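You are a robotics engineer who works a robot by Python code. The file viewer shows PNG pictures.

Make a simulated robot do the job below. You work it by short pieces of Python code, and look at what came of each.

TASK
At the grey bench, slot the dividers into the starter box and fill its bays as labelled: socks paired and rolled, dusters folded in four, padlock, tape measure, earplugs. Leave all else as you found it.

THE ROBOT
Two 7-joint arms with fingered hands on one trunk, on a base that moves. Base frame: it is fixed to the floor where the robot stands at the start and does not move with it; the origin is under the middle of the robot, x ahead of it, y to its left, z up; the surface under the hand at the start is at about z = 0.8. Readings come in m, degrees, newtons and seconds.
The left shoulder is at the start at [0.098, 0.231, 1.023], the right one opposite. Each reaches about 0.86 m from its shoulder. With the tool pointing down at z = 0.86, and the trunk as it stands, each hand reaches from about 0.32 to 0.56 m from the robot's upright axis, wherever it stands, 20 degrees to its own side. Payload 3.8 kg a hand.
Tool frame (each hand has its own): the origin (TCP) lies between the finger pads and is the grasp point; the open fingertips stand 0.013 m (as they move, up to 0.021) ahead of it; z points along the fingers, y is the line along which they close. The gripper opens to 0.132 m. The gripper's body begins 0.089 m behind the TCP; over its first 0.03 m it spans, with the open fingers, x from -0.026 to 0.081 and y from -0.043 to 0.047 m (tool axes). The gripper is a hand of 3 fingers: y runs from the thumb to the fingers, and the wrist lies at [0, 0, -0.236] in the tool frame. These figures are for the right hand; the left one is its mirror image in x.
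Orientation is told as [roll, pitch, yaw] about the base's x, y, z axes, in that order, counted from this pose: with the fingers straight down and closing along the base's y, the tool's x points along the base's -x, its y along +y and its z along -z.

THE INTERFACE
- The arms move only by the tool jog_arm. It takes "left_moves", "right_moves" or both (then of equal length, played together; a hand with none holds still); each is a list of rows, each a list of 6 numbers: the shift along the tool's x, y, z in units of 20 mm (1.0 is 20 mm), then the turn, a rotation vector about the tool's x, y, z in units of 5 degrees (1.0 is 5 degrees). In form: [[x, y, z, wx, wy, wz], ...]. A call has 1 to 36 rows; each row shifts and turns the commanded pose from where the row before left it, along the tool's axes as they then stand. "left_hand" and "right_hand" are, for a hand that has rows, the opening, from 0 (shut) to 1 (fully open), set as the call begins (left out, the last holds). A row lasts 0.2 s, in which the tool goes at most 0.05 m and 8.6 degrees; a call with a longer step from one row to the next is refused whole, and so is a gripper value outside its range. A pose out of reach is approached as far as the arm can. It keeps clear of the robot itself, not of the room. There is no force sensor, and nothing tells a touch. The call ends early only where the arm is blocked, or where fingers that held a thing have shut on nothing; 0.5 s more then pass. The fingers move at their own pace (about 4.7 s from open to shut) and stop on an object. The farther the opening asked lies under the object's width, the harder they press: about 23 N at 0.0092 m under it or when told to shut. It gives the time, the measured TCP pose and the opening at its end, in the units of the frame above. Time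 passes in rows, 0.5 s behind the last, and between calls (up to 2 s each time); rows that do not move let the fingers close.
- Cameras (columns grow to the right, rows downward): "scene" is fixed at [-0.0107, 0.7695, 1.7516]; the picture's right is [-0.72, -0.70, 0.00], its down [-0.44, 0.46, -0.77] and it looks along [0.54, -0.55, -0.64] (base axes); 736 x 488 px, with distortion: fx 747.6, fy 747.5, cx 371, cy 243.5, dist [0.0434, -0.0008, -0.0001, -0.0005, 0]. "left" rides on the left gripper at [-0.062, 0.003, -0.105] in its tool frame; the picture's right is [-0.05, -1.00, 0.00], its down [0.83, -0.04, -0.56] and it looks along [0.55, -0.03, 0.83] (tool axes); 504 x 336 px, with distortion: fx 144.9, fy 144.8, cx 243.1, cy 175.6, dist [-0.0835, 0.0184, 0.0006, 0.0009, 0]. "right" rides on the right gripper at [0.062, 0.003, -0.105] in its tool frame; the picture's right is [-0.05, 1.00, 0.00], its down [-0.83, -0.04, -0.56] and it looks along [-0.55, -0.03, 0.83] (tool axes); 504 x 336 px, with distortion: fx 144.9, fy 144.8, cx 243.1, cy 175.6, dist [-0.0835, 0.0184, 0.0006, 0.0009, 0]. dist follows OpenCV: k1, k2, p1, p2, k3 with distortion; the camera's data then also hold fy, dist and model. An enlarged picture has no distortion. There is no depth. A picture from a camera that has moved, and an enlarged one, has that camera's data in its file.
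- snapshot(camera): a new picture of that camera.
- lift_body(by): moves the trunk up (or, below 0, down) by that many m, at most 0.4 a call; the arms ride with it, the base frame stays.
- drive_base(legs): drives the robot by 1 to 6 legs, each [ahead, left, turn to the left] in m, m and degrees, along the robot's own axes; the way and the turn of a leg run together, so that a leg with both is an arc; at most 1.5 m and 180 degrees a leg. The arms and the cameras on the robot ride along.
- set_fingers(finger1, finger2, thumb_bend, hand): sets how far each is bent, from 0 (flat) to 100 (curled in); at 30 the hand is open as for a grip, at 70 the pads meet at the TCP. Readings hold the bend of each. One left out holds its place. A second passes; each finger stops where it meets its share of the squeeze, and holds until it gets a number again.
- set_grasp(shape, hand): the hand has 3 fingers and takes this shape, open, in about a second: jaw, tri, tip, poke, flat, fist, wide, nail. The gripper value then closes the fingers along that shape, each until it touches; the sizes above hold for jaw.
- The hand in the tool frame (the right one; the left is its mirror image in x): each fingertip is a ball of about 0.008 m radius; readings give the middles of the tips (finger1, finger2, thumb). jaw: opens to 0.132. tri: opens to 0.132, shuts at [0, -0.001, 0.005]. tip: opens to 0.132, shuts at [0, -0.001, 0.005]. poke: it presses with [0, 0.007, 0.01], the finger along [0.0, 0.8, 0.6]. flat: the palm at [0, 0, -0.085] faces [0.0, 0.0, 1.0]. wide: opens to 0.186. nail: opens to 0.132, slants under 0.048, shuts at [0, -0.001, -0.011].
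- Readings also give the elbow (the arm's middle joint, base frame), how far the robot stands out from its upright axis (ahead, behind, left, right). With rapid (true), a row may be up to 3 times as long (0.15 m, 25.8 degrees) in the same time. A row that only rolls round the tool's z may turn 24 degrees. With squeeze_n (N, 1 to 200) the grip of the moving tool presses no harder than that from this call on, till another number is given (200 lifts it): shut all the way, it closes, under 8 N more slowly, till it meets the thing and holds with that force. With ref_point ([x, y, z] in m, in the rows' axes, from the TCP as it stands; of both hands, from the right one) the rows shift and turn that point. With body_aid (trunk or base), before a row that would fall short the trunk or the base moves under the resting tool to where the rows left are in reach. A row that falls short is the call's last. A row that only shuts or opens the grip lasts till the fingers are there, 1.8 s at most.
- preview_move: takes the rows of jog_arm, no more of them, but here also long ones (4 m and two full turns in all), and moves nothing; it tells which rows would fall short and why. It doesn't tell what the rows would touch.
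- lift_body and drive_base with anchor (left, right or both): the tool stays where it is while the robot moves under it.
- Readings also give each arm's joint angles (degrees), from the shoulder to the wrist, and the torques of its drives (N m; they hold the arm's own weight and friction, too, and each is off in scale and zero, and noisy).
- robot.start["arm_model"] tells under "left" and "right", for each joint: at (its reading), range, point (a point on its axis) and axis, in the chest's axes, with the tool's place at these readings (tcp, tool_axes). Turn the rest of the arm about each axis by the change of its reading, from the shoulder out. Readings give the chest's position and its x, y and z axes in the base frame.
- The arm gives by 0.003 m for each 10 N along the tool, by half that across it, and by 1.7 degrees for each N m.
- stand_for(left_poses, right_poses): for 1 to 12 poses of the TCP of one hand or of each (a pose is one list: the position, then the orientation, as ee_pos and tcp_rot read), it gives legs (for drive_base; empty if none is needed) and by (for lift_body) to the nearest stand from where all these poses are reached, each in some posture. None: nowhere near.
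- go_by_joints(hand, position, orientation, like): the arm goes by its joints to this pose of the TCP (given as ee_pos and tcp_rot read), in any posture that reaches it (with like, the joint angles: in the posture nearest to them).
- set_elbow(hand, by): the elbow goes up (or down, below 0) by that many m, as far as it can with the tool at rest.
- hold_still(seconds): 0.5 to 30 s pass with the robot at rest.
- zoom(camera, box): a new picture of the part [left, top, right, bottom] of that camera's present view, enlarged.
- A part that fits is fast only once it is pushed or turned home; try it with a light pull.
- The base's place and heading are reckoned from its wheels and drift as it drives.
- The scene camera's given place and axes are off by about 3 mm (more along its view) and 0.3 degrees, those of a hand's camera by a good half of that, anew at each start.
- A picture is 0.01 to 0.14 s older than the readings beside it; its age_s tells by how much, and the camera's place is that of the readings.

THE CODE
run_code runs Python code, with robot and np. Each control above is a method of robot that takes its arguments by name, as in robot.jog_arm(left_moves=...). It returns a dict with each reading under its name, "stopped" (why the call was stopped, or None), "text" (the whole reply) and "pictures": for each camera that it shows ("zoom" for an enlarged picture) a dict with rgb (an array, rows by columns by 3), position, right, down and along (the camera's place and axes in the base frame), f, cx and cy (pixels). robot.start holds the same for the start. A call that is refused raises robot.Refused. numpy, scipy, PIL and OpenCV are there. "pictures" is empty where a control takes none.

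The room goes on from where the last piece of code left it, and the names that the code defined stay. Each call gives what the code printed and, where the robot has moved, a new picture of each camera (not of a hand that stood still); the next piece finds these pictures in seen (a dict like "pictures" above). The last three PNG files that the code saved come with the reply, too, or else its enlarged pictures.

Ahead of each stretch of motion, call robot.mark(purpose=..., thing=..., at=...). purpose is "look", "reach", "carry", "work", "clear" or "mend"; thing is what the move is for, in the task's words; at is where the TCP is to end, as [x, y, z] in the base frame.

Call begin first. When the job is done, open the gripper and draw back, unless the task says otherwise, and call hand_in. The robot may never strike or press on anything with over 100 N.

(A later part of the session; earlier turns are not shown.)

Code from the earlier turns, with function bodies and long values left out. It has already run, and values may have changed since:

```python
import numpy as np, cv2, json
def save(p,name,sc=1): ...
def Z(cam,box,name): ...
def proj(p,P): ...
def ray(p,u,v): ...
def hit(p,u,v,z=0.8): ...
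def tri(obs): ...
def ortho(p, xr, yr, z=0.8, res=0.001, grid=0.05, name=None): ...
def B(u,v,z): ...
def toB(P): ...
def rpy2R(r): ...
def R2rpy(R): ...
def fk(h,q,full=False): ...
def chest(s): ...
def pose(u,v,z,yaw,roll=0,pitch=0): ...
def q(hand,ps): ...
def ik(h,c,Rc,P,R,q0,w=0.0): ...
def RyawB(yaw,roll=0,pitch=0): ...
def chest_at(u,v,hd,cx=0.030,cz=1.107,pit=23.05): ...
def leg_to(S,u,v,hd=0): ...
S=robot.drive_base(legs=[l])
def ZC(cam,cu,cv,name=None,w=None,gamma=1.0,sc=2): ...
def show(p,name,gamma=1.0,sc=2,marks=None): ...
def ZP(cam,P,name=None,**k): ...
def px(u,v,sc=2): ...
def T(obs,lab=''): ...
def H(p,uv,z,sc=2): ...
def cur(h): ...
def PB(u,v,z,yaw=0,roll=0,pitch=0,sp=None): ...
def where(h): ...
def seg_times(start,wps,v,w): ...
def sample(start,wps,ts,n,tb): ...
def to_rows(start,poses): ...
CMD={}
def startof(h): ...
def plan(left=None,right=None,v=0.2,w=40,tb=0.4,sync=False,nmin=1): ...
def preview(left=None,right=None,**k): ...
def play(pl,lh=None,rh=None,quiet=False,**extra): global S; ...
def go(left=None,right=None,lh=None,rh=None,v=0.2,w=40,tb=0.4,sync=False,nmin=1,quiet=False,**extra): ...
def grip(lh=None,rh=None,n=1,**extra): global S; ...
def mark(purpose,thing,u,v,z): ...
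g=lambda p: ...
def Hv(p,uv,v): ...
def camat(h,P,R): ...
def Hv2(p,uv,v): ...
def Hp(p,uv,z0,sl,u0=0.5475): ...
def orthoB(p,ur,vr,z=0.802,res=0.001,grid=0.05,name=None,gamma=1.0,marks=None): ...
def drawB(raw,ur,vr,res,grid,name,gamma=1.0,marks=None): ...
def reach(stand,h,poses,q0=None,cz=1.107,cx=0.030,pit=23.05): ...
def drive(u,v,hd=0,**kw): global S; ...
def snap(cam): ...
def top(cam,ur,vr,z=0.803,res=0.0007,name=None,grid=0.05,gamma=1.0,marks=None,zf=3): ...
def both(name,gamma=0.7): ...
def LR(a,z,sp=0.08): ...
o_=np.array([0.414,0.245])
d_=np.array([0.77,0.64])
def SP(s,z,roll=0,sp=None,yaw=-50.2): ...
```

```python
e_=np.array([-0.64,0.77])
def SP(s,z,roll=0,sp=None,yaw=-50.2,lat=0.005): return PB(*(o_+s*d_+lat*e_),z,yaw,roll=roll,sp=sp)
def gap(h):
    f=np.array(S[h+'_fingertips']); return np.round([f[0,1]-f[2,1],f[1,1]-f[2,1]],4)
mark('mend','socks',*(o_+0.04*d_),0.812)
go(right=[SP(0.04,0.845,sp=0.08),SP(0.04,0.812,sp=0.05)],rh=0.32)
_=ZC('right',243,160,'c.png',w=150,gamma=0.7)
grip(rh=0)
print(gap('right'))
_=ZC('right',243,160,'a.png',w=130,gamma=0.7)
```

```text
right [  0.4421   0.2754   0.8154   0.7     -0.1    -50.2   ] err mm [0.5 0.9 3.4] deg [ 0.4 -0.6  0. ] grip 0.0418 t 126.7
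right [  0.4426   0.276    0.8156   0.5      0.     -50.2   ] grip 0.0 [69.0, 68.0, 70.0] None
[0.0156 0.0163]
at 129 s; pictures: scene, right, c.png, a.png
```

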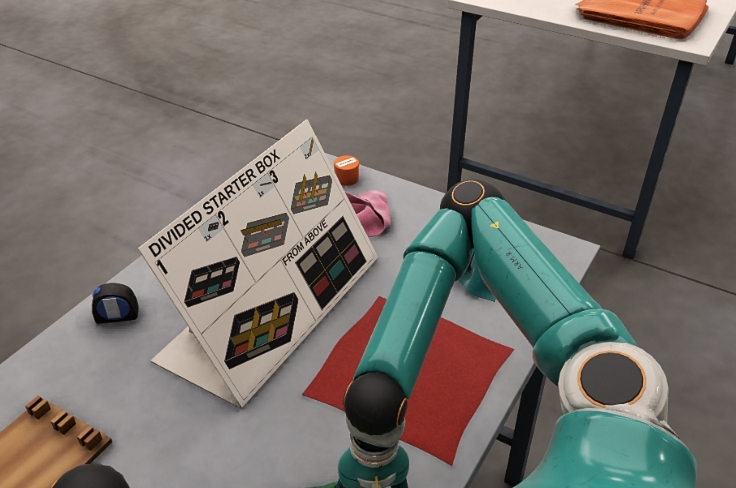

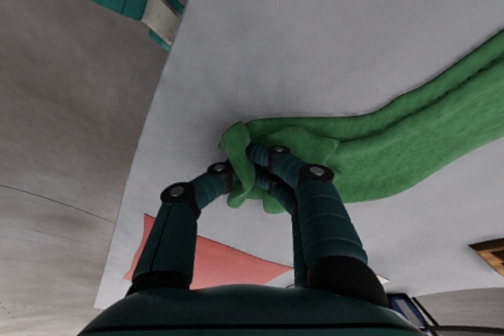

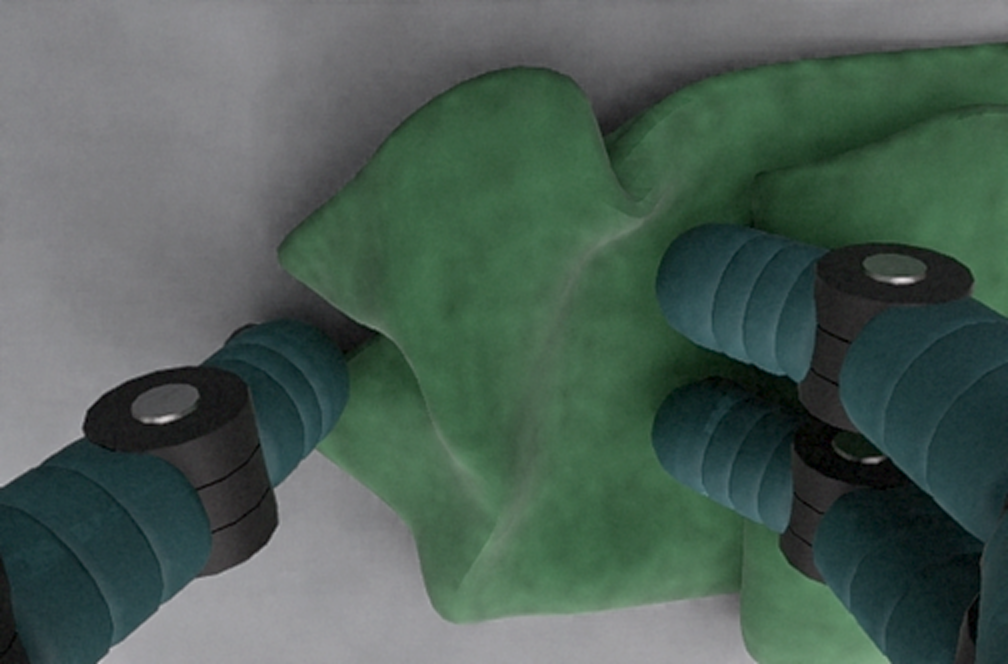

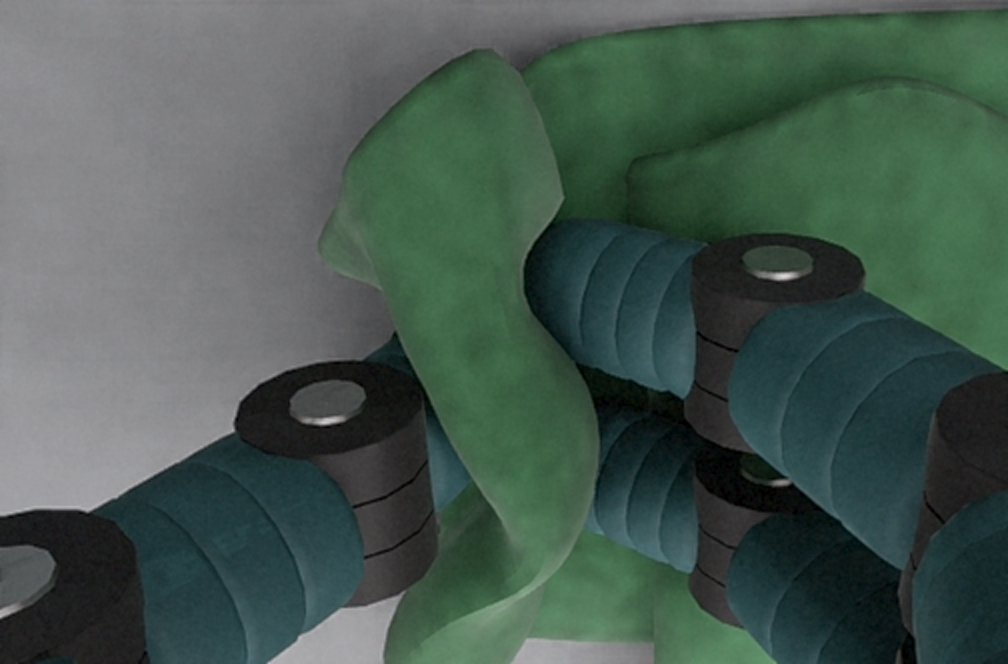

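```python
mark('work','socks',*(o_+0.125*d_),0.835)
go(right=[SP(0.05,0.835,-5,sp=0.06),SP(0.075,0.853,-15,sp=0.06),SP(0.105,0.851,-28,sp=0.06),SP(0.125,0.835,-40,sp=0.05)],w=25)
print(gap('right'))
_=ZC('right',243,150,'b.png',w=150,gamma=0.7)
go(right=[SP(0.128,0.837,-40,sp=0.01)],rh=0.16,nmin=5)
go(right=[SP(0.15,0.872,-30,sp=0.08),SP(0.125,0.89,-10,sp=0.1),SP(0.095,0.868,5,sp=0.1)],rh=0.35)
_=top('right',(0.38,0.66),(0.19,0.47),z=0.815,res=0.0004,name='a.png',grid=0.02)
_=ZC('left',372,195,'c.png',w=110,gamma=0.7)
```

```text
right [  0.5066   0.3287   0.8359 -40.2     -0.1    -50.3   ] err mm [-0.5 -0.2  0.9] deg [-0.2  0.1 -0.1] grip 0.0 t 131.9
[0.0148 0.0157]
right [  0.5093   0.3303   0.8368 -40.      -0.1    -50.3   ] err mm [-0.1 -0.5 -0.2] deg [-0.1 -0.1 -0.1] grip 0.0208 t 133.7
right [  0.4843   0.3099   0.8682   5.      -0.1    -50.2   ] err mm [0.3 0.3 0.2] deg [-0.1 -0.1  0. ] grip 0.0451 t 136.0
at 136 s; pictures: scene, right, b.png, a.png, c.png
```

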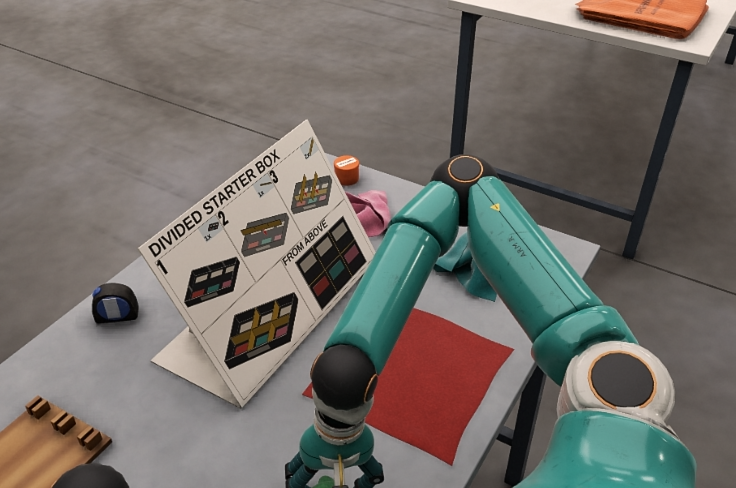

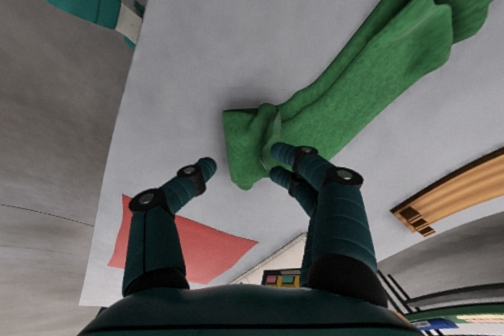

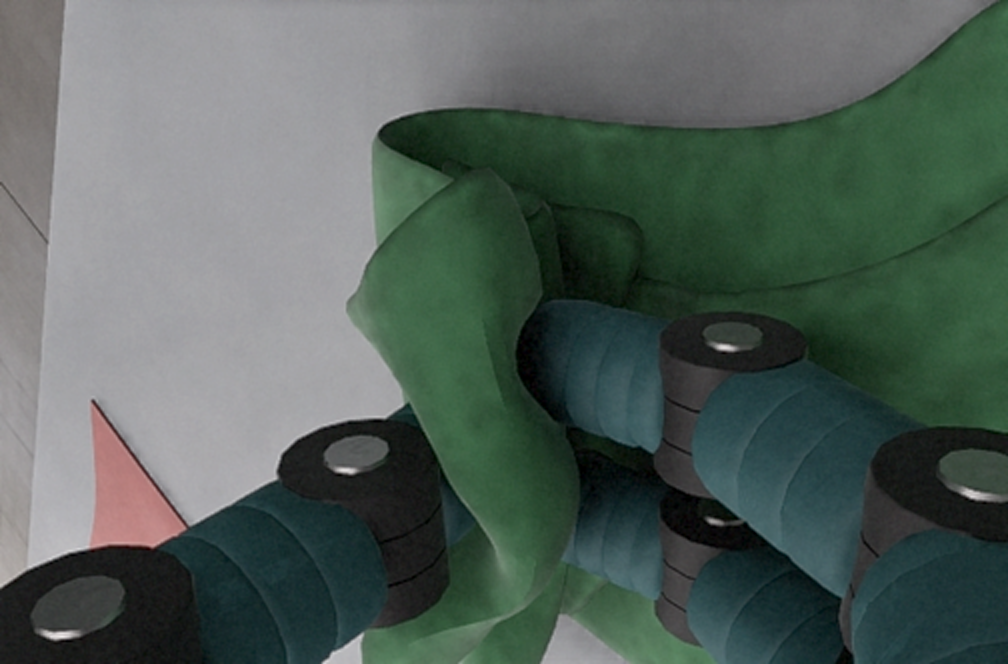

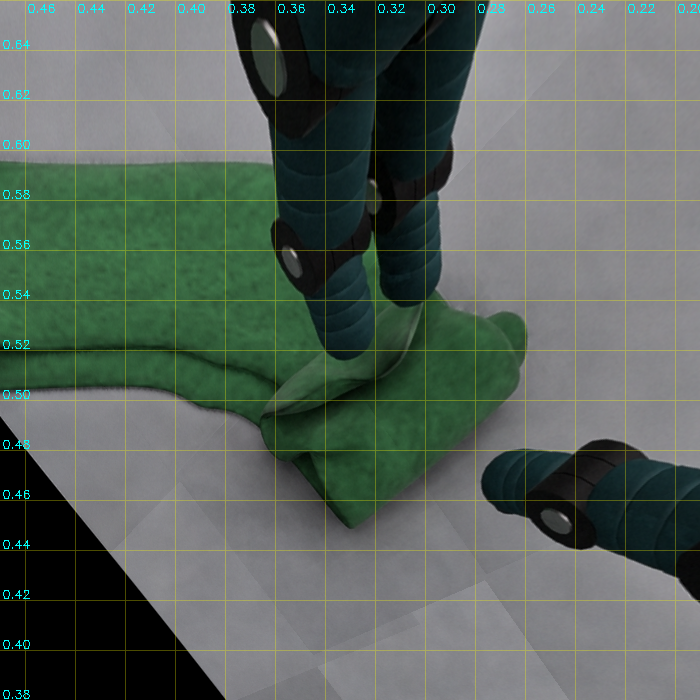

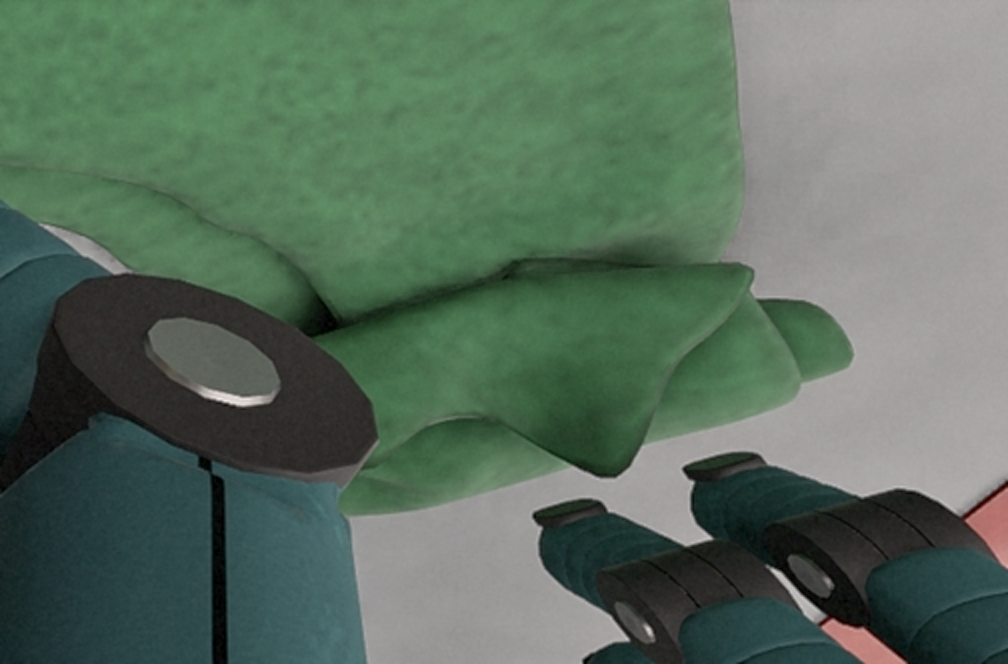

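```python
def SP(s,z,roll=0,sp=None,yaw=-50.2,lat=-0.002): return PB(*(o_+s*d_+lat*e_),z,yaw,roll=roll,sp=sp)
wps=[SP(0.085,0.845,22,sp=0.06),SP(0.090,0.821,25,sp=0.04)]
preview(right=wps+[SP(0.104,0.814,25)],w=25)
mark('work','socks',*(o_+0.175*d_),0.835)
go(right=wps,rh=0.23,w=25)
_=ZC('right',243,160,'c.png',w=150,gamma=0.7)
go(right=[SP(0.104,0.814,25,sp=0.014)],rh=0,tb=0.2)
print(gap('right'))
_=ZC('right',243,160,'a.png',w=130,gamma=0.7)
_=ZC('left',362,190,'b.png',w=110,gamma=0.7)
```

```text
9 right hand would fall short: row 4, 5 (row 4: joint 4 at its end (1 is at the shoulder); short by 0.006 m and 4.0 degrees; another posture of the arm reaches the last pose; with body_aid the robot looks for a place from which the rows are in reach)
right fingertips at the last pose, as now bent (base frame): [[0.424, 0.443, 0.823], [0.443, 0.428, 0.823], [0.398, 0.39, 0.797]]
right [  0.482    0.3023   0.8549  14.8      0.1    -50.2   ] err mm [-2.6  1.3 33.9] deg [-6.5  7.9  0. ] grip 0.03 t 137.7
right [  0.4885   0.3064   0.8202  21.1      0.3    -49.7   ] err mm [-6.8 -3.6  6.2] deg [-2.3  3.2  0.5] grip 0.0 t 141.6
[0.0007 0.0022]
at 142 s; pictures: scene, right, c.png, a.png, b.png
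```

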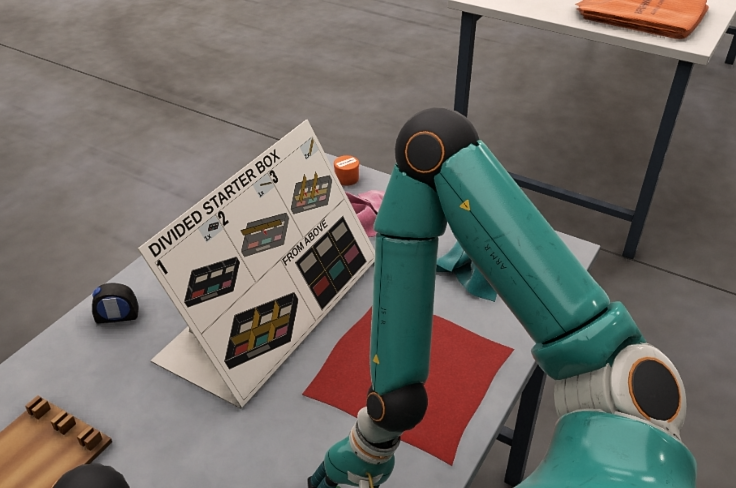

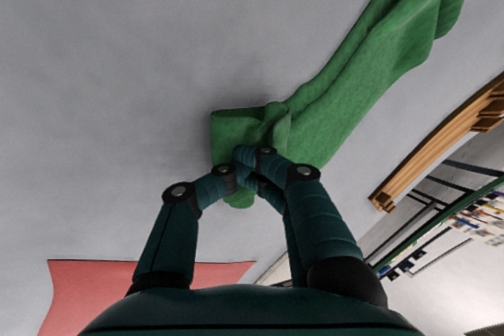

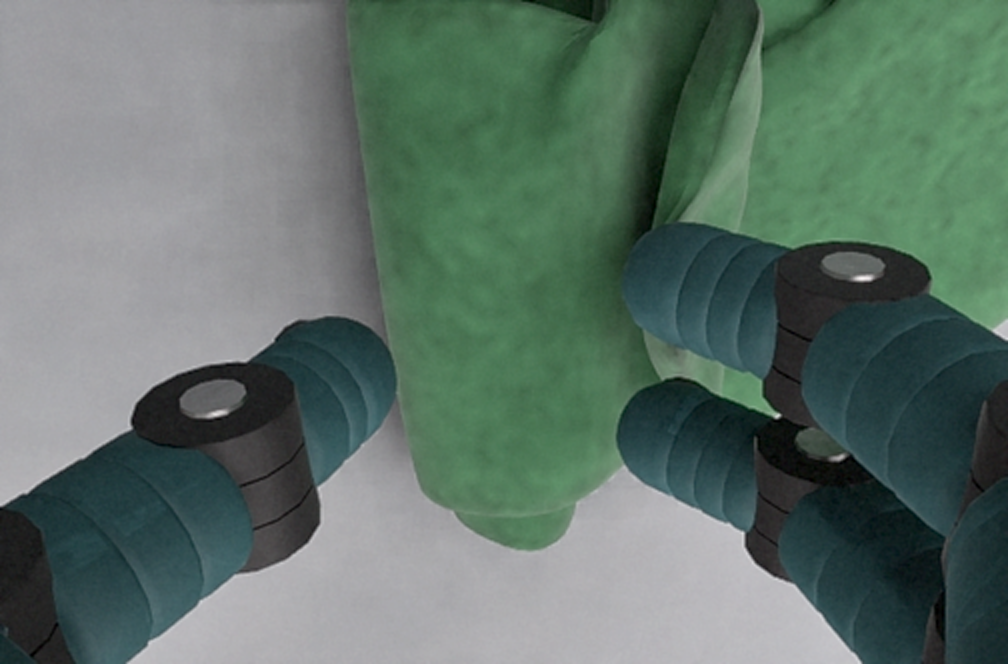

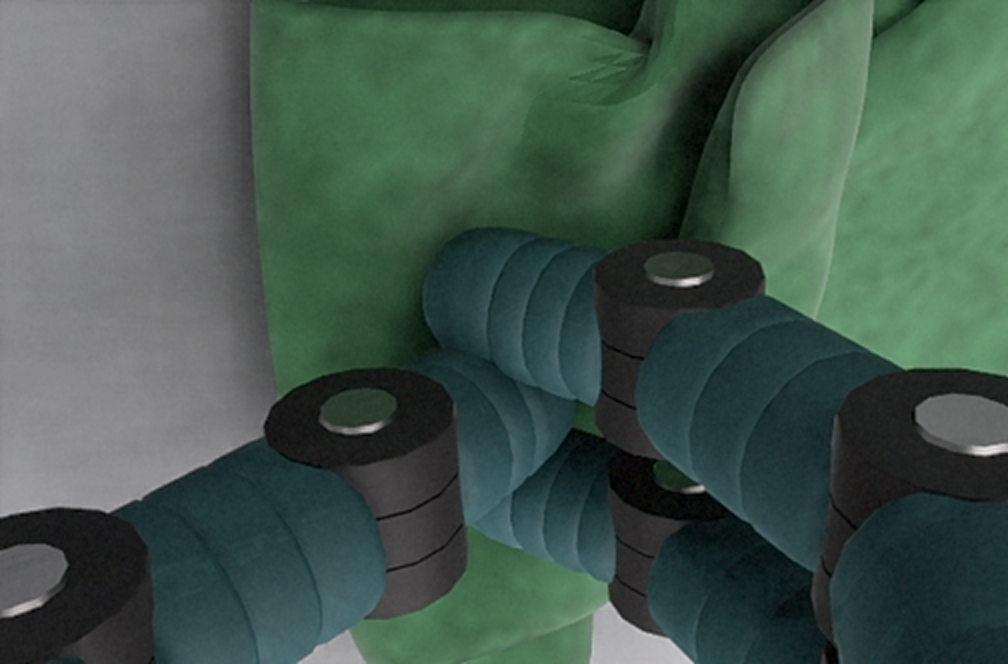

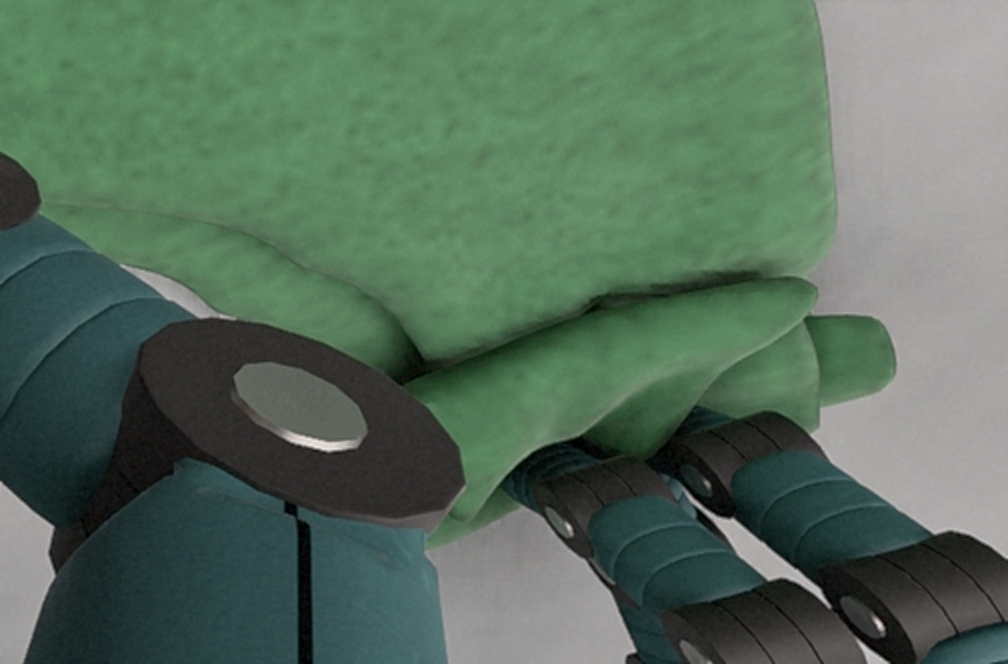

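```python
seq=[PB(0.484,0.30,0.85,-50,roll=28),PB(0.484,0.30,0.815,-50,roll=28),PB(0.545,0.36,0.835,-40,roll=-40),PB(0.52,0.34,0.82,-40,roll=30),PB(0.555,0.42,0.84,-10,roll=-40),PB(0.555,0.39,0.82,-10,roll=30),PB(0.555,0.50,0.84,0,roll=-40),PB(0.555,0.46,0.82,0,roll=30),PB(0.555,0.57,0.84,0,roll=-40)]
for stand in[(0.12,0.54,0),(0.12,0.60,0),(0.15,0.62,0)]:
    print(stand)
    for o in reach(stand,'right',seq): print(o)
```

```text
(0.12, 0.54, 0)
(19, 3, [143, 103, -145, 142, 67, -34, 30])
(13, 2, [134, 97, -145, 142, 46, -29, 48])
(0, 0, [123, 39, -116, 87, 118, -94, 12])
(0, 0, [104, 94, -106, 140, 58, -34, 33])
(0, 0, [123, 29, -108, 91, 105, -98, 1])
(0, 0, [104, 82, -99, 122, 100, -36, -26])
(0, 0, [125, 16, -107, 82, 104, -100, -4])
(0, 0, [102, 70, -92, 118, 99, -41, -27])
(0, 0, [126, 3, -107, 64, 108, -102, -10])
(0.12, 0.6, 0)
(0, 0, [146, 123, -145, 142, 74, -44, 8])
(0, 0, [135, 115, -145, 140, 63, -33, 18])
(0, 0, [131, 42, -131, 92, 123, -84, 4])
(0, 0, [124, 103, -131, 135, 72, -26, 11])
(0, 0, [130, 35, -121, 99, 107, -88, -2])
(0, 0, [112, 89, -112, 120, 114, -33, -46])
(0, 0, [130, 24, -115, 93, 106, -91, -4])
(0, 0, [108, 78, -102, 118, 110, -38, -43])
(0, 0, [132, 11, -115, 79, 113, -92, -7])
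(0.15, 0.62, 0)
(6, 1, [151, 139, -145, 142, 79, -56, -7])
(2, 0, [136, 127, -145, 142, 69, -38, 3])
(0, 0, [128, 50, -126, 101, 116, -86, 10])
(0, 0, [122, 111, -131, 139, 74, -28, 3])
(0, 0, [132, 38, -122, 108, 106, -86, 3])
(0, 0, [115, 95, -118, 125, 113, -33, -48])
(0, 0, [134, 25, -120, 102, 109, -85, 0])
(0, 0, [114, 83, -112, 124, 110, -33, -44])
(0, 0, [134, 15, -116, 90, 114, -89, -1])
at 142 s; pictures: none, as the robot has not moved
```

```python
for stand in[(0.06,0.48,0),(0.05,0.52,0)]:
    print(stand)
    for o in reach(stand,'right',seq): print(o)
print(S['right_joint angles'])
```

```text
(0.06, 0.48, 0)
(0, 0, [145, 77, -145, 139, 48, -28, 68])
(0, 0, [134, 76, -140, 137, 38, -30, 74])
(0, 0, [124, 22, -122, 60, 127, -98, -1])
(0, 0, [104, 79, -98, 129, 63, -39, 36])
(0, 0, [120, 16, -105, 63, 102, -105, -12])
(0, 0, [98, 68, -86, 109, 98, -44, -23])
(0, 0, [120, 1, -103, 47, 97, -107, -22])
(0, 0, [95, 55, -76, 101, 97, -53, -28])
(12, 2, [118, -20, -98, 11, 87, -110, -38])
(0.05, 0.52, 0)
(0, 0, [144, 87, -145, 136, 60, -27, 47])
(0, 0, [133, 85, -139, 134, 49, -27, 56])
(0, 0, [123, 27, -122, 63, 124, -97, -3])
(0, 0, [108, 84, -104, 127, 70, -33, 26])
(0, 0, [122, 21, -109, 69, 103, -101, -13])
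(0, 0, [101, 72, -91, 107, 107, -42, -34])
(0, 0, [123, 8, -109, 57, 102, -102, -21])
(0, 0, [100, 61, -86, 101, 107, -48, -38])
(0, 0, [119, -12, -105, 23, 95, -109, -35])
[148.2, 47.6, -146.8, 144.2, 28.2, -31.6, 113.4]
at 142 s; pictures: none, as the robot has not moved
```

```python
class Short(Exception): pass
def check(pl):
    n=len(next(iter(pl.values()))); step=int(np.ceil(n/36)); idx=list(range(n-1,-1,-step))[::-1]
    r=robot.preview_move(**{h+'_moves':to_rows(startof(h),[pl[h][i] for i in idx]) for h in pl})
    if 'every row is in reach' not in r['text']: raise Short(r['text'])
def go(left=None,right=None,lh=None,rh=None,v=0.2,w=40,tb=0.4,sync=False,nmin=1,quiet=False,chk=True,tol=0.012,**extra):
    pl=plan(left,right,v,w,tb,sync,nmin)
    if chk: check(pl)
    ok=play(pl,lh,rh,quiet,**extra)
    for h in pl:
        if np.linalg.norm(cur(h)[0]-pl[h][-1][0])>tol: raise Short('%s ended off its aim'%h)
    if not ok: raise Short(str(S['stopped']))
CMD.pop('right',None)
mark('mend','socks',*(o_+0.09*d_),0.822)
go(right=[SP(0.103,0.845,12,sp=0.06),SP(0.10,0.865,8,sp=0.06)],left=[PB(0.57,0.60,0.95,3),PB(0.58,0.68,0.97,0)],rh=0.23,chk=False)
drive(0.05,0.52,anchor='right')
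print(where('right'),where('left'),S['right_joint angles'])
_=top('right',(0.38,0.66),(0.19,0.47),z=0.815,res=0.0004,name='a.png',grid=0.02)
```

```text
left [ 0.5804  0.6812  0.9701  0.     -0.2    -0.2   ] err mm [0.4 1.2 0.1] deg [-0.  -0.2 -0.2] grip 0.0502 t 143.4
right [  0.4935   0.308    0.862    8.4      0.2    -50.2   ] err mm [ 1.2  0.6 -3. ] deg [ 0.4 -0.2 -0. ] grip 0.0321 t 143.4
base [0.048  0.5203] -0.3 None t 146.5
[  0.4925   0.3079   0.8623   8.5     -0.1    -50.5   ] [ 0.5023  0.7818  0.9696  0.     -0.1    -0.6   ] [152.3, 66.5, -147.1, 123.4, 104.9, -35.1, 22.9]
at 146 s; pictures: scene, right, left, a.png
```

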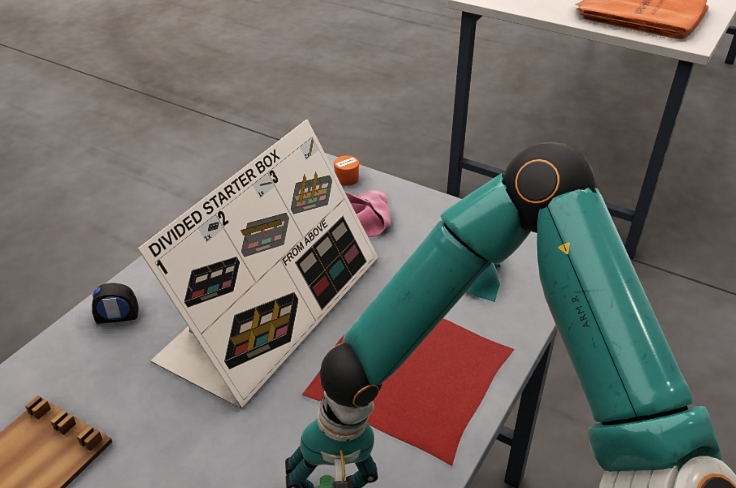

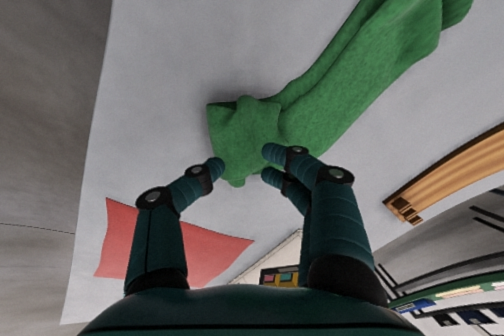

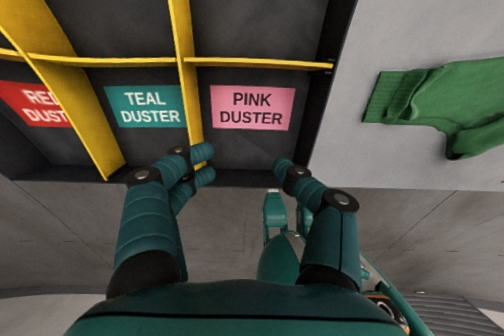

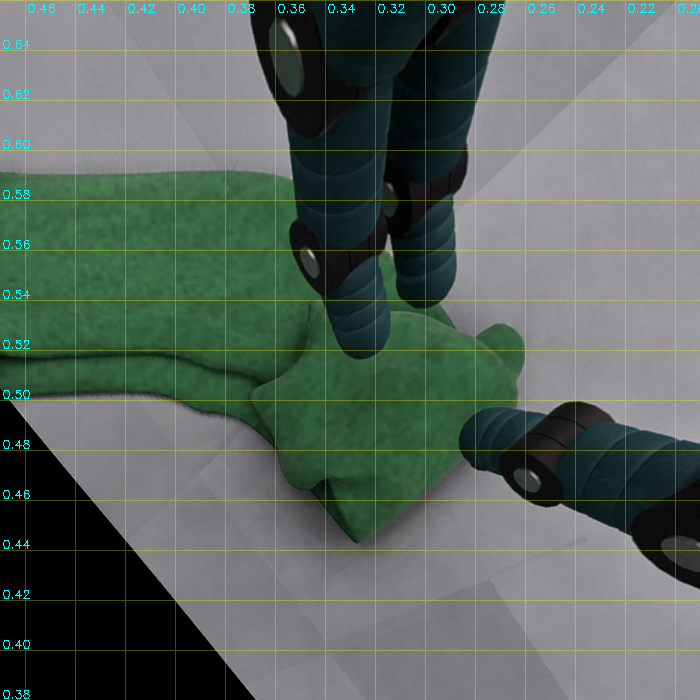

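```python
def SP(s,z,roll=0,sp=None,yaw=-50.2,lat=0.001): return PB(*(o_+s*d_+lat*e_),z,yaw,roll=roll,sp=sp)
mark('work','socks',*(o_+0.175*d_),0.835)
wps=[SP(0.082,0.845,22,sp=0.06),SP(0.086,0.821,25,sp=0.04)]
check(plan(right=wps+[SP(0.10,0.814,25)],w=25))
go(right=wps,rh=0.24,w=25)
_=ZC('right',243,160,'c.png',w=150,gamma=0.7)
go(right=[SP(0.099,0.814,25,sp=0.014)],rh=0,tb=0.2)
print(gap('right'),S['right_joint angles'])
_=ZC('right',243,160,'a.png',w=130,gamma=0.7)
```

```text
right [  0.4793   0.3003   0.8232  25.      -0.3    -50.1   ] err mm [-0.2 -0.5  2.2] deg [-0.2 -0.2  0.1] grip 0.0327 t 148.3
right [  0.4901   0.3097   0.8182  25.4     -0.4    -50.    ] err mm [0.5 0.6 4.2] deg [-0.1 -0.6  0.2] grip 0.0016 t 150.2
[0.0217 0.0211] [120.6, 85.7, -121.2, 132.6, 60.4, -35.6, 45.0]
at 150 s; pictures: scene, right, c.png, a.png
```

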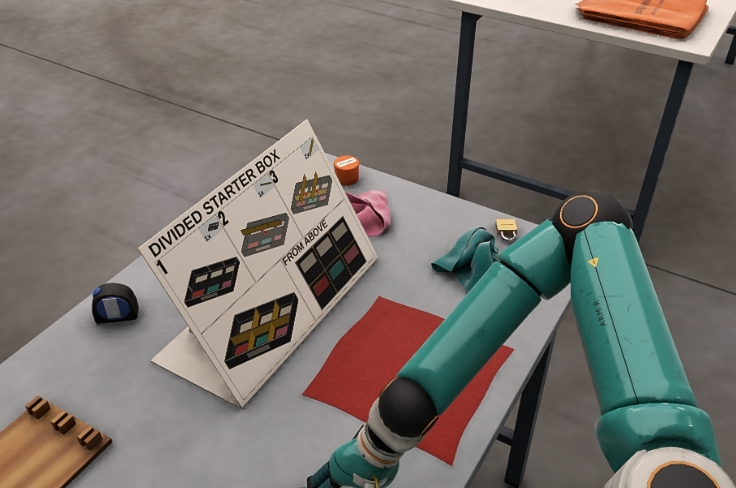

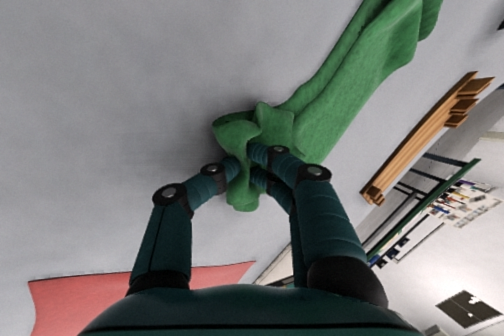

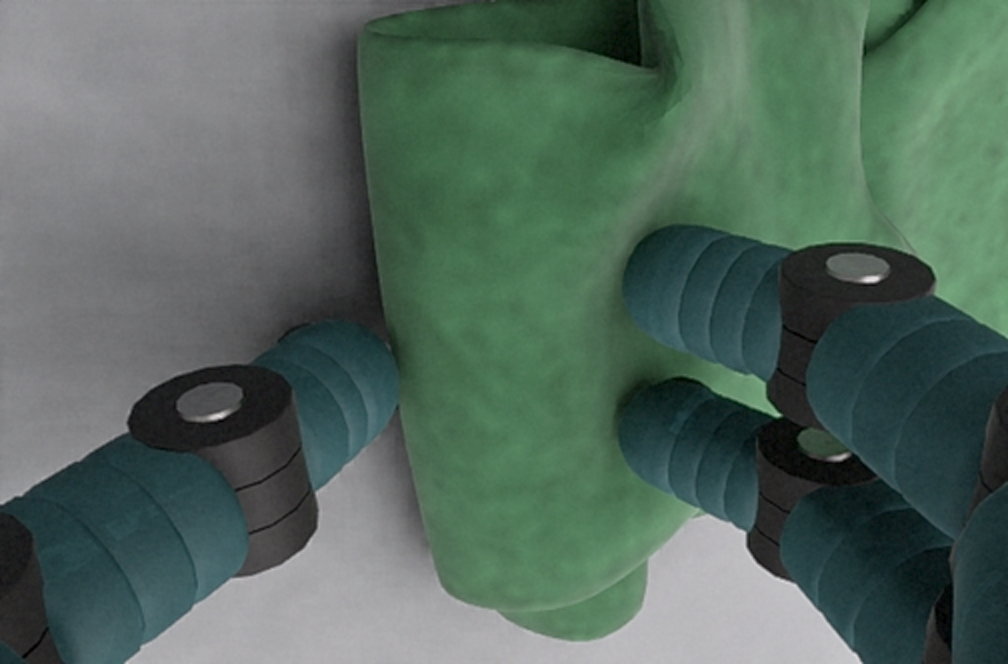

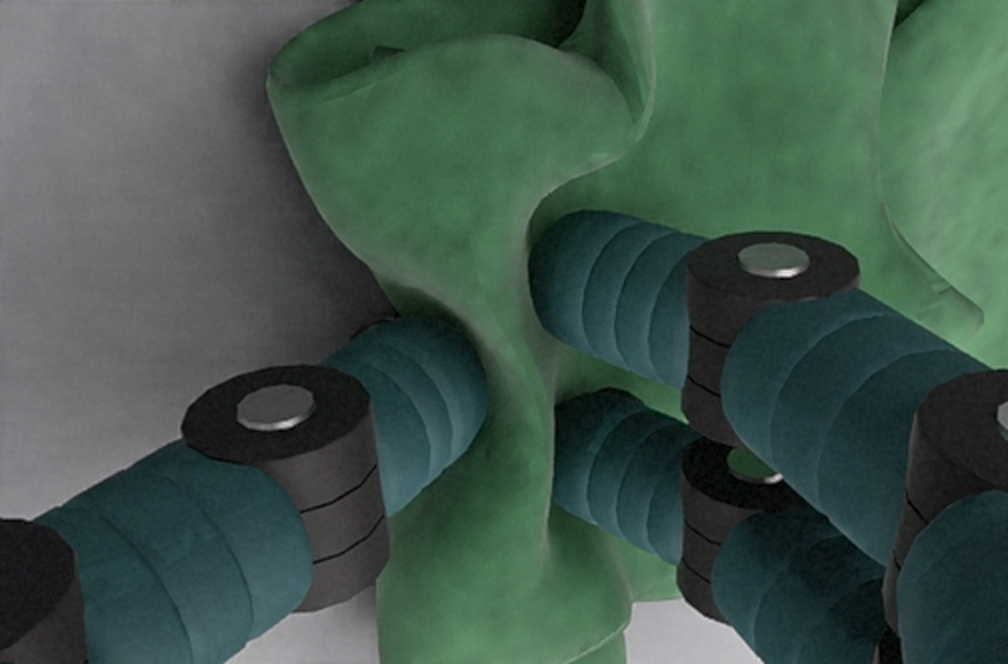

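```python
go(right=[SP(0.104,0.835,15,sp=0.05),SP(0.125,0.858,-5,sp=0.05),SP(0.15,0.857,-22,sp=0.05,yaw=-45)],w=25)
print(gap('right'))
_=ZC('right',243,150,'c.png',w=150,gamma=0.7)
go(right=[PB(0.544,0.355,0.845,-40,roll=-34,sp=0.05),PB(0.549,0.364,0.833,-37,roll=-42,sp=0.04)],w=25)
_=ZC('right',243,150,'b.png',w=150,gamma=0.7)
```

```text
right [  0.529    0.3418   0.8566 -21.7      0.2    -45.    ] err mm [ 0.1 -0.  -0.4] deg [ 0.4 -0.1 -0. ] grip 0.0016 t 152.9
[0.0175 0.0156]
right [  0.5494   0.3637   0.8329 -41.8      0.1    -36.9   ] err mm [ 0.4 -0.3 -0.1] deg [ 0.2 -0.   0.1] grip 0.0016 t 154.6
at 155 s; pictures: scene, right, c.png, b.png
```

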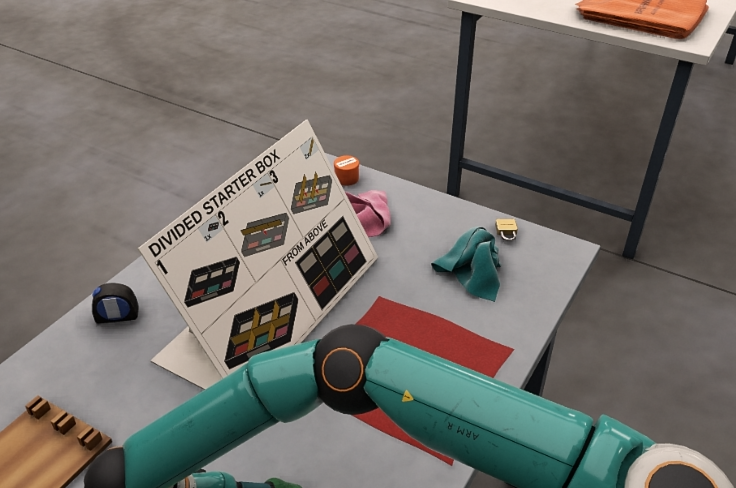

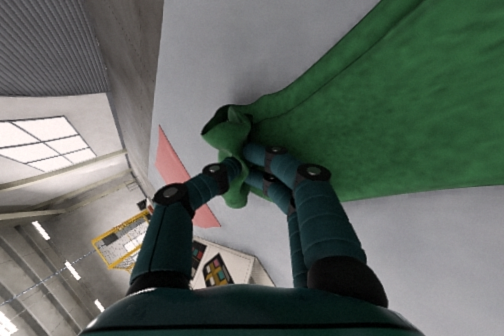

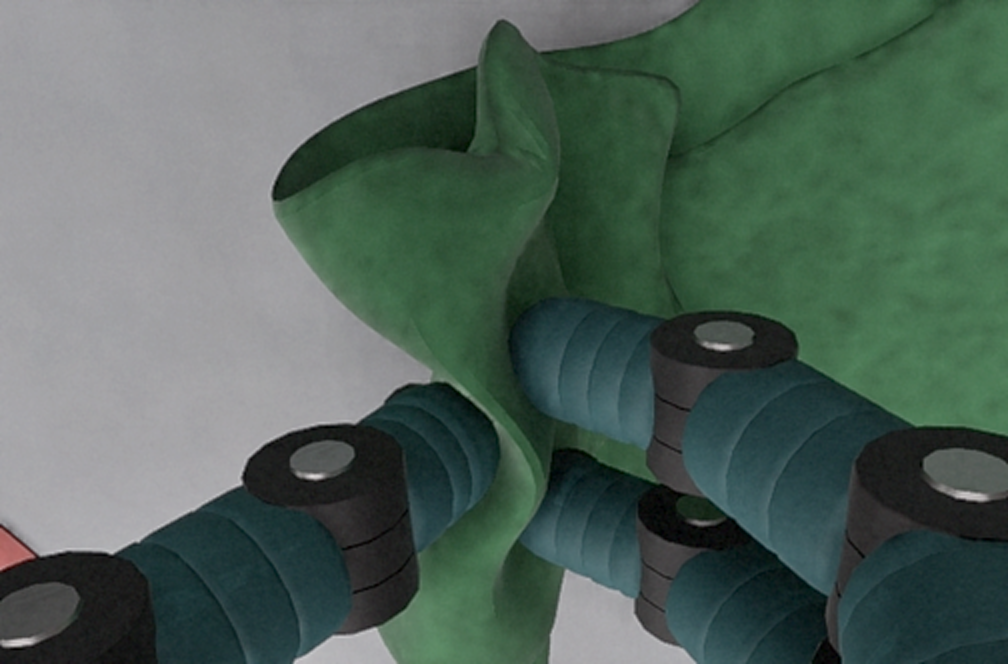

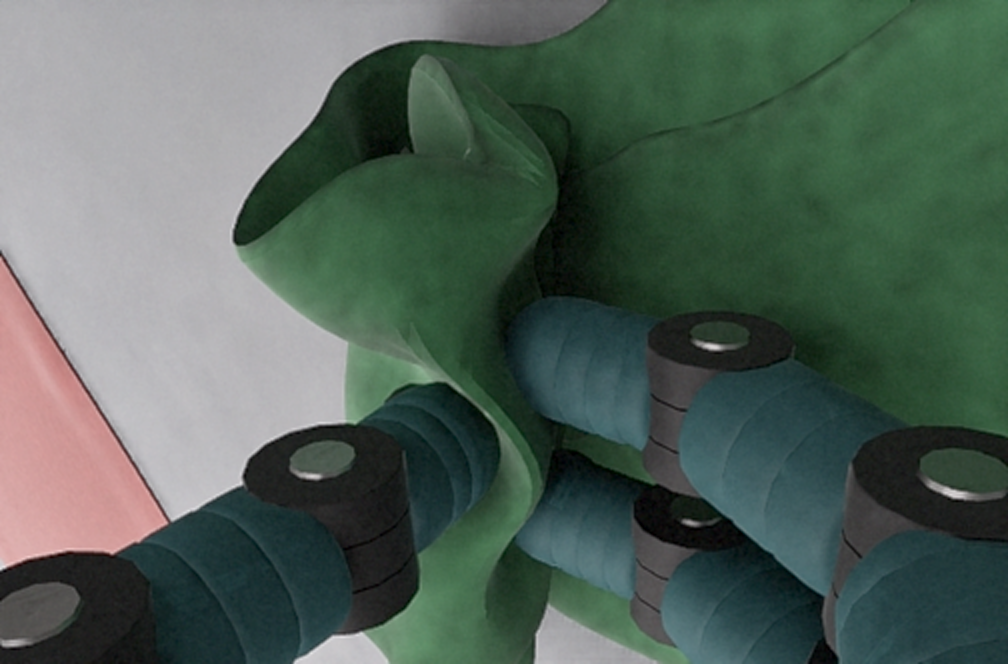

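```python
_=ZP('left',B(0.54,0.355,0.825),'a.png',gamma=0.6)
_=ZC('scene',265,470,'b.png',gamma=0.6,sc=1.4)
_=ZC('right',235,125,'c.png',gamma=0.5)
```

```text
at 155 s; pictures: a.png, b.png, c.png
```

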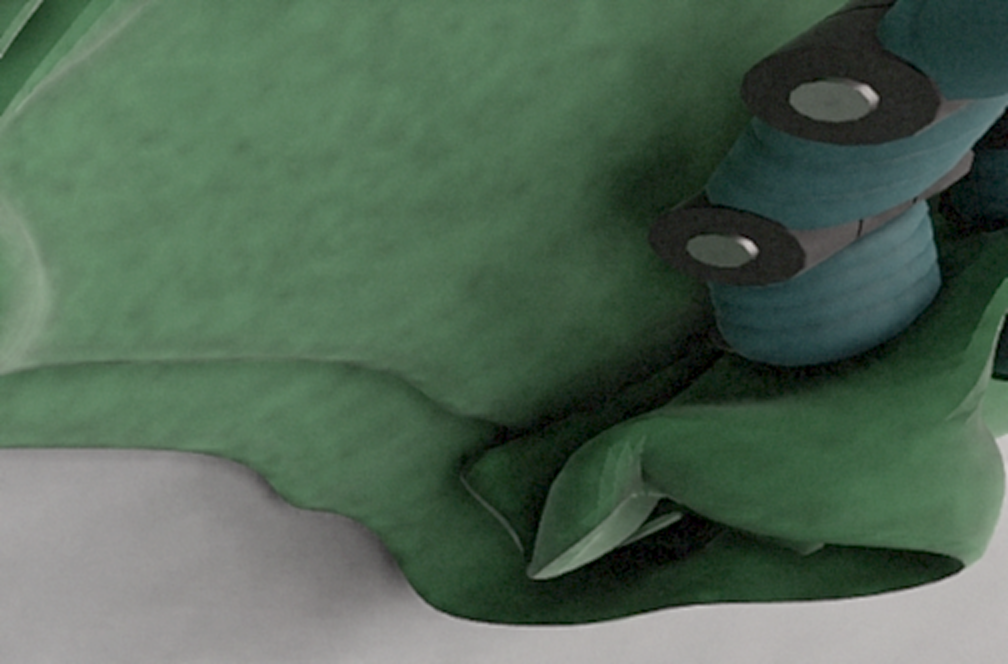

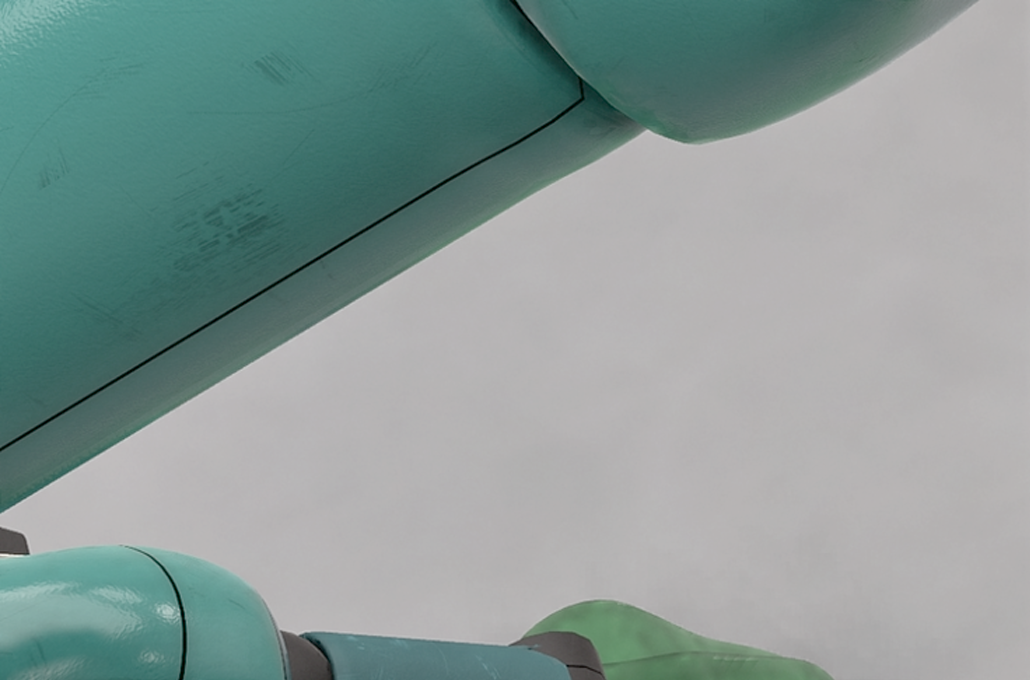

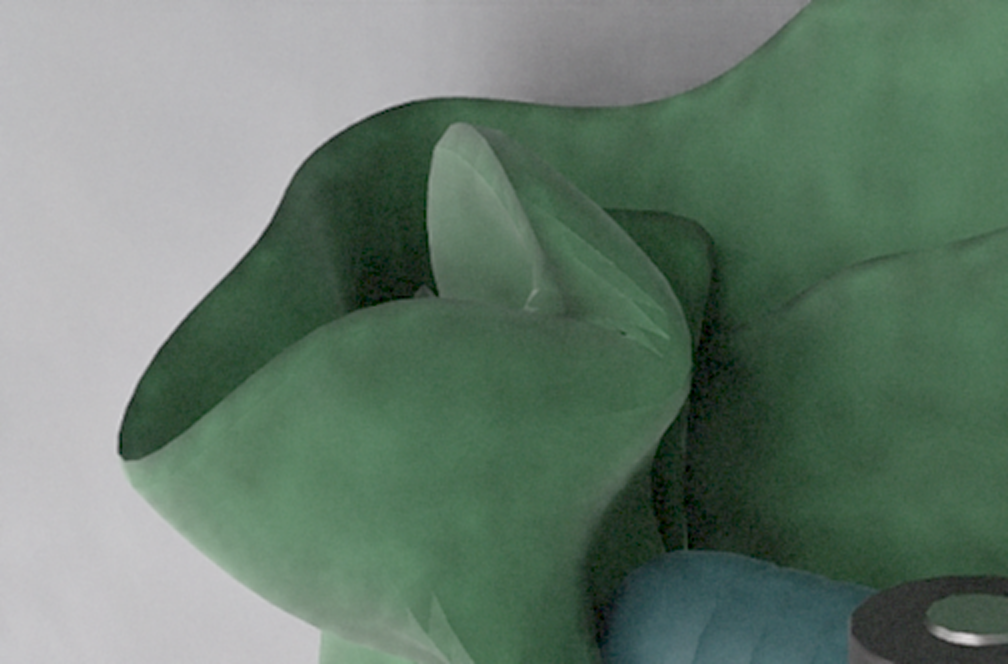

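```python
go(right=[PB(0.556,0.380,0.837,-30,roll=-44,sp=0.03),PB(0.559,0.393,0.830,-24,roll=-45,sp=0.03)],w=25)
print(gap('right'))
_=ZC('right',243,150,'b.png',w=150,gamma=0.6)
_=ZP('left',B(0.545,0.37,0.825),'c.png',gamma=0.6)
```

```text
right [  0.5592   0.3925   0.8297 -45.       0.1    -23.9   ] err mm [ 0.2 -0.5 -0.3] deg [0.  0.1 0.1] grip 0.0014 t 156.5
[0.0172 0.0158]
at 157 s; pictures: scene, right, b.png, c.png
```

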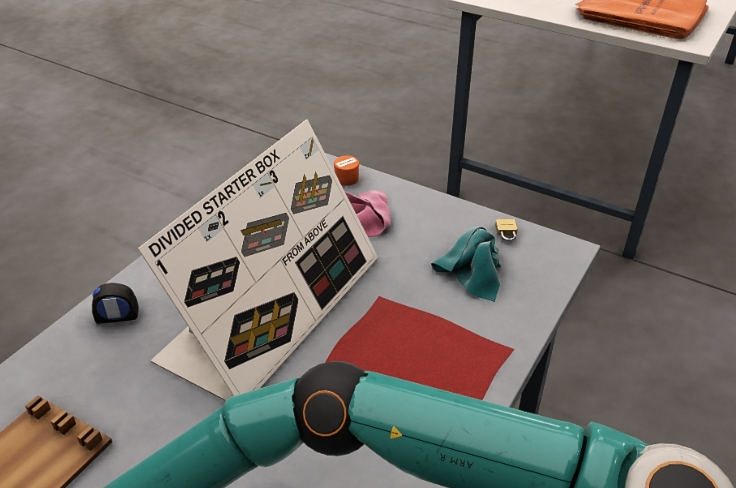

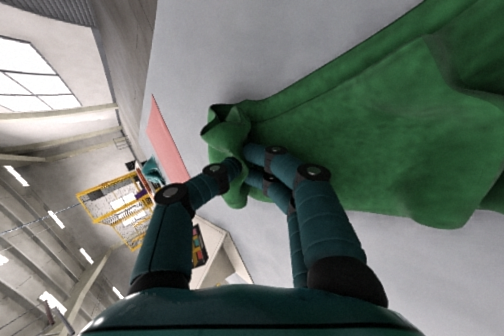

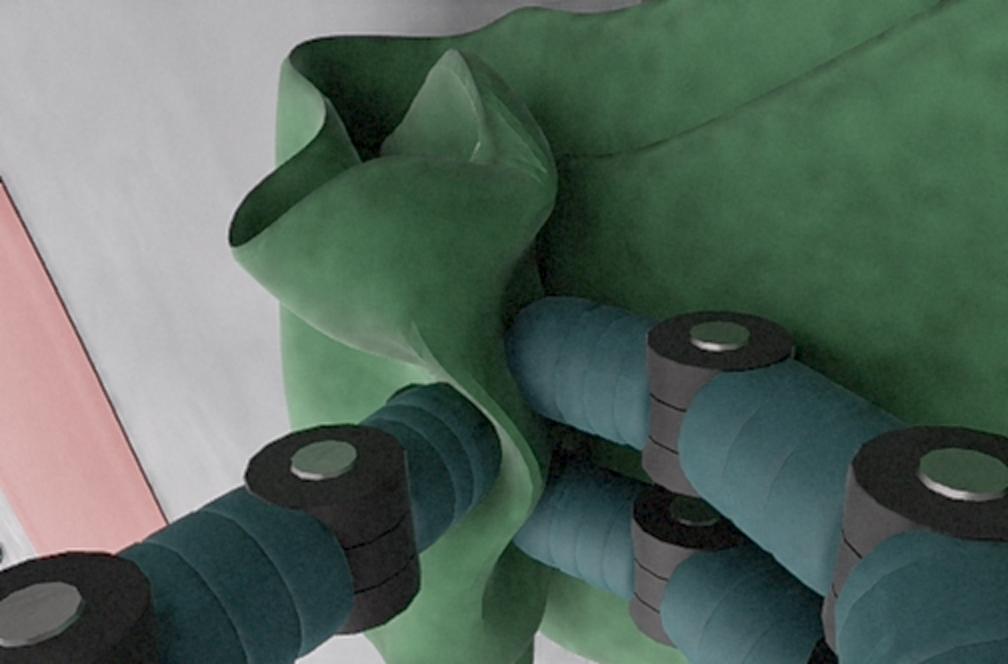

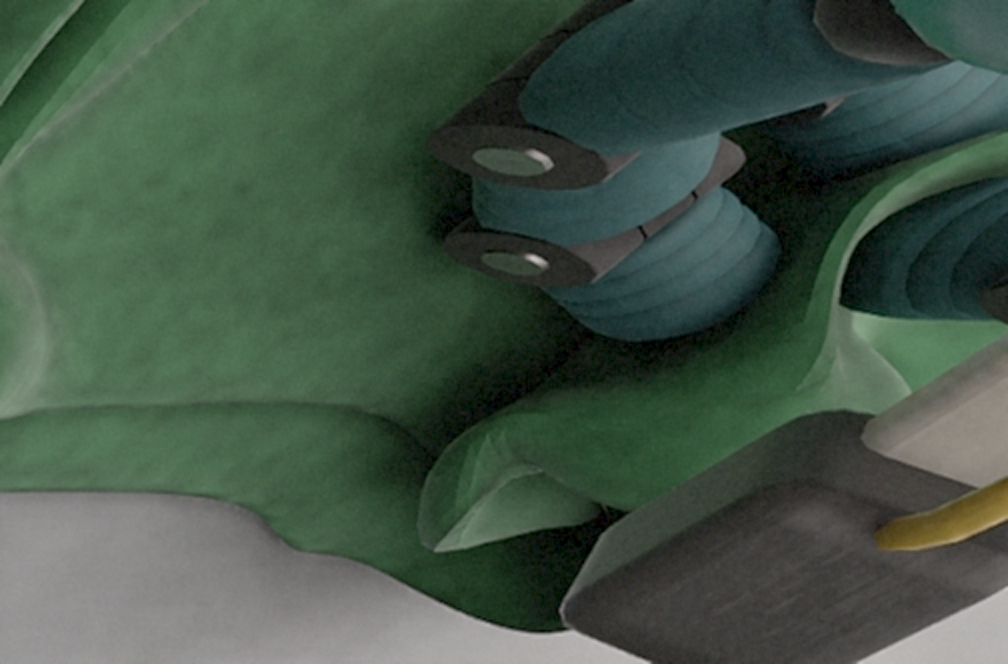

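```python
go(right=[PB(0.561,0.398,0.832,-24,roll=-45,sp=0.01)],rh=0.18,nmin=5)
go(right=[PB(0.569,0.417,0.843,-24,roll=-42,sp=0.05),PB(0.57,0.42,0.878,-24,roll=-30,sp=0.08),PB(0.555,0.385,0.89,-26,roll=-5,sp=0.1),PB(0.545,0.36,0.872,-28,roll=12,sp=0.08)],rh=0.3)
_=top('right',(0.42,0.68),(0.26,0.56),z=0.82,res=0.0004,name='a.png',grid=0.02)
_=ZP('left',B(0.545,0.375,0.825),'c.png',gamma=0.6)
_=ZC('right',255,135,'b.png',w=130,gamma=0.6)
```

```text
right [  0.5609   0.3975   0.8316 -44.9      0.2    -23.9   ] err mm [-0.1 -0.5 -0.4] deg [0.2 0.1 0.1] grip 0.0251 t 158.3
right [  0.5453   0.3604   0.8718  12.      -0.1    -28.3   ] err mm [ 0.3  0.4 -0.2] deg [-0.  -0.1 -0.3] grip 0.0402 t 161.2
at 161 s; pictures: scene, right, a.png, c.png, b.png
```

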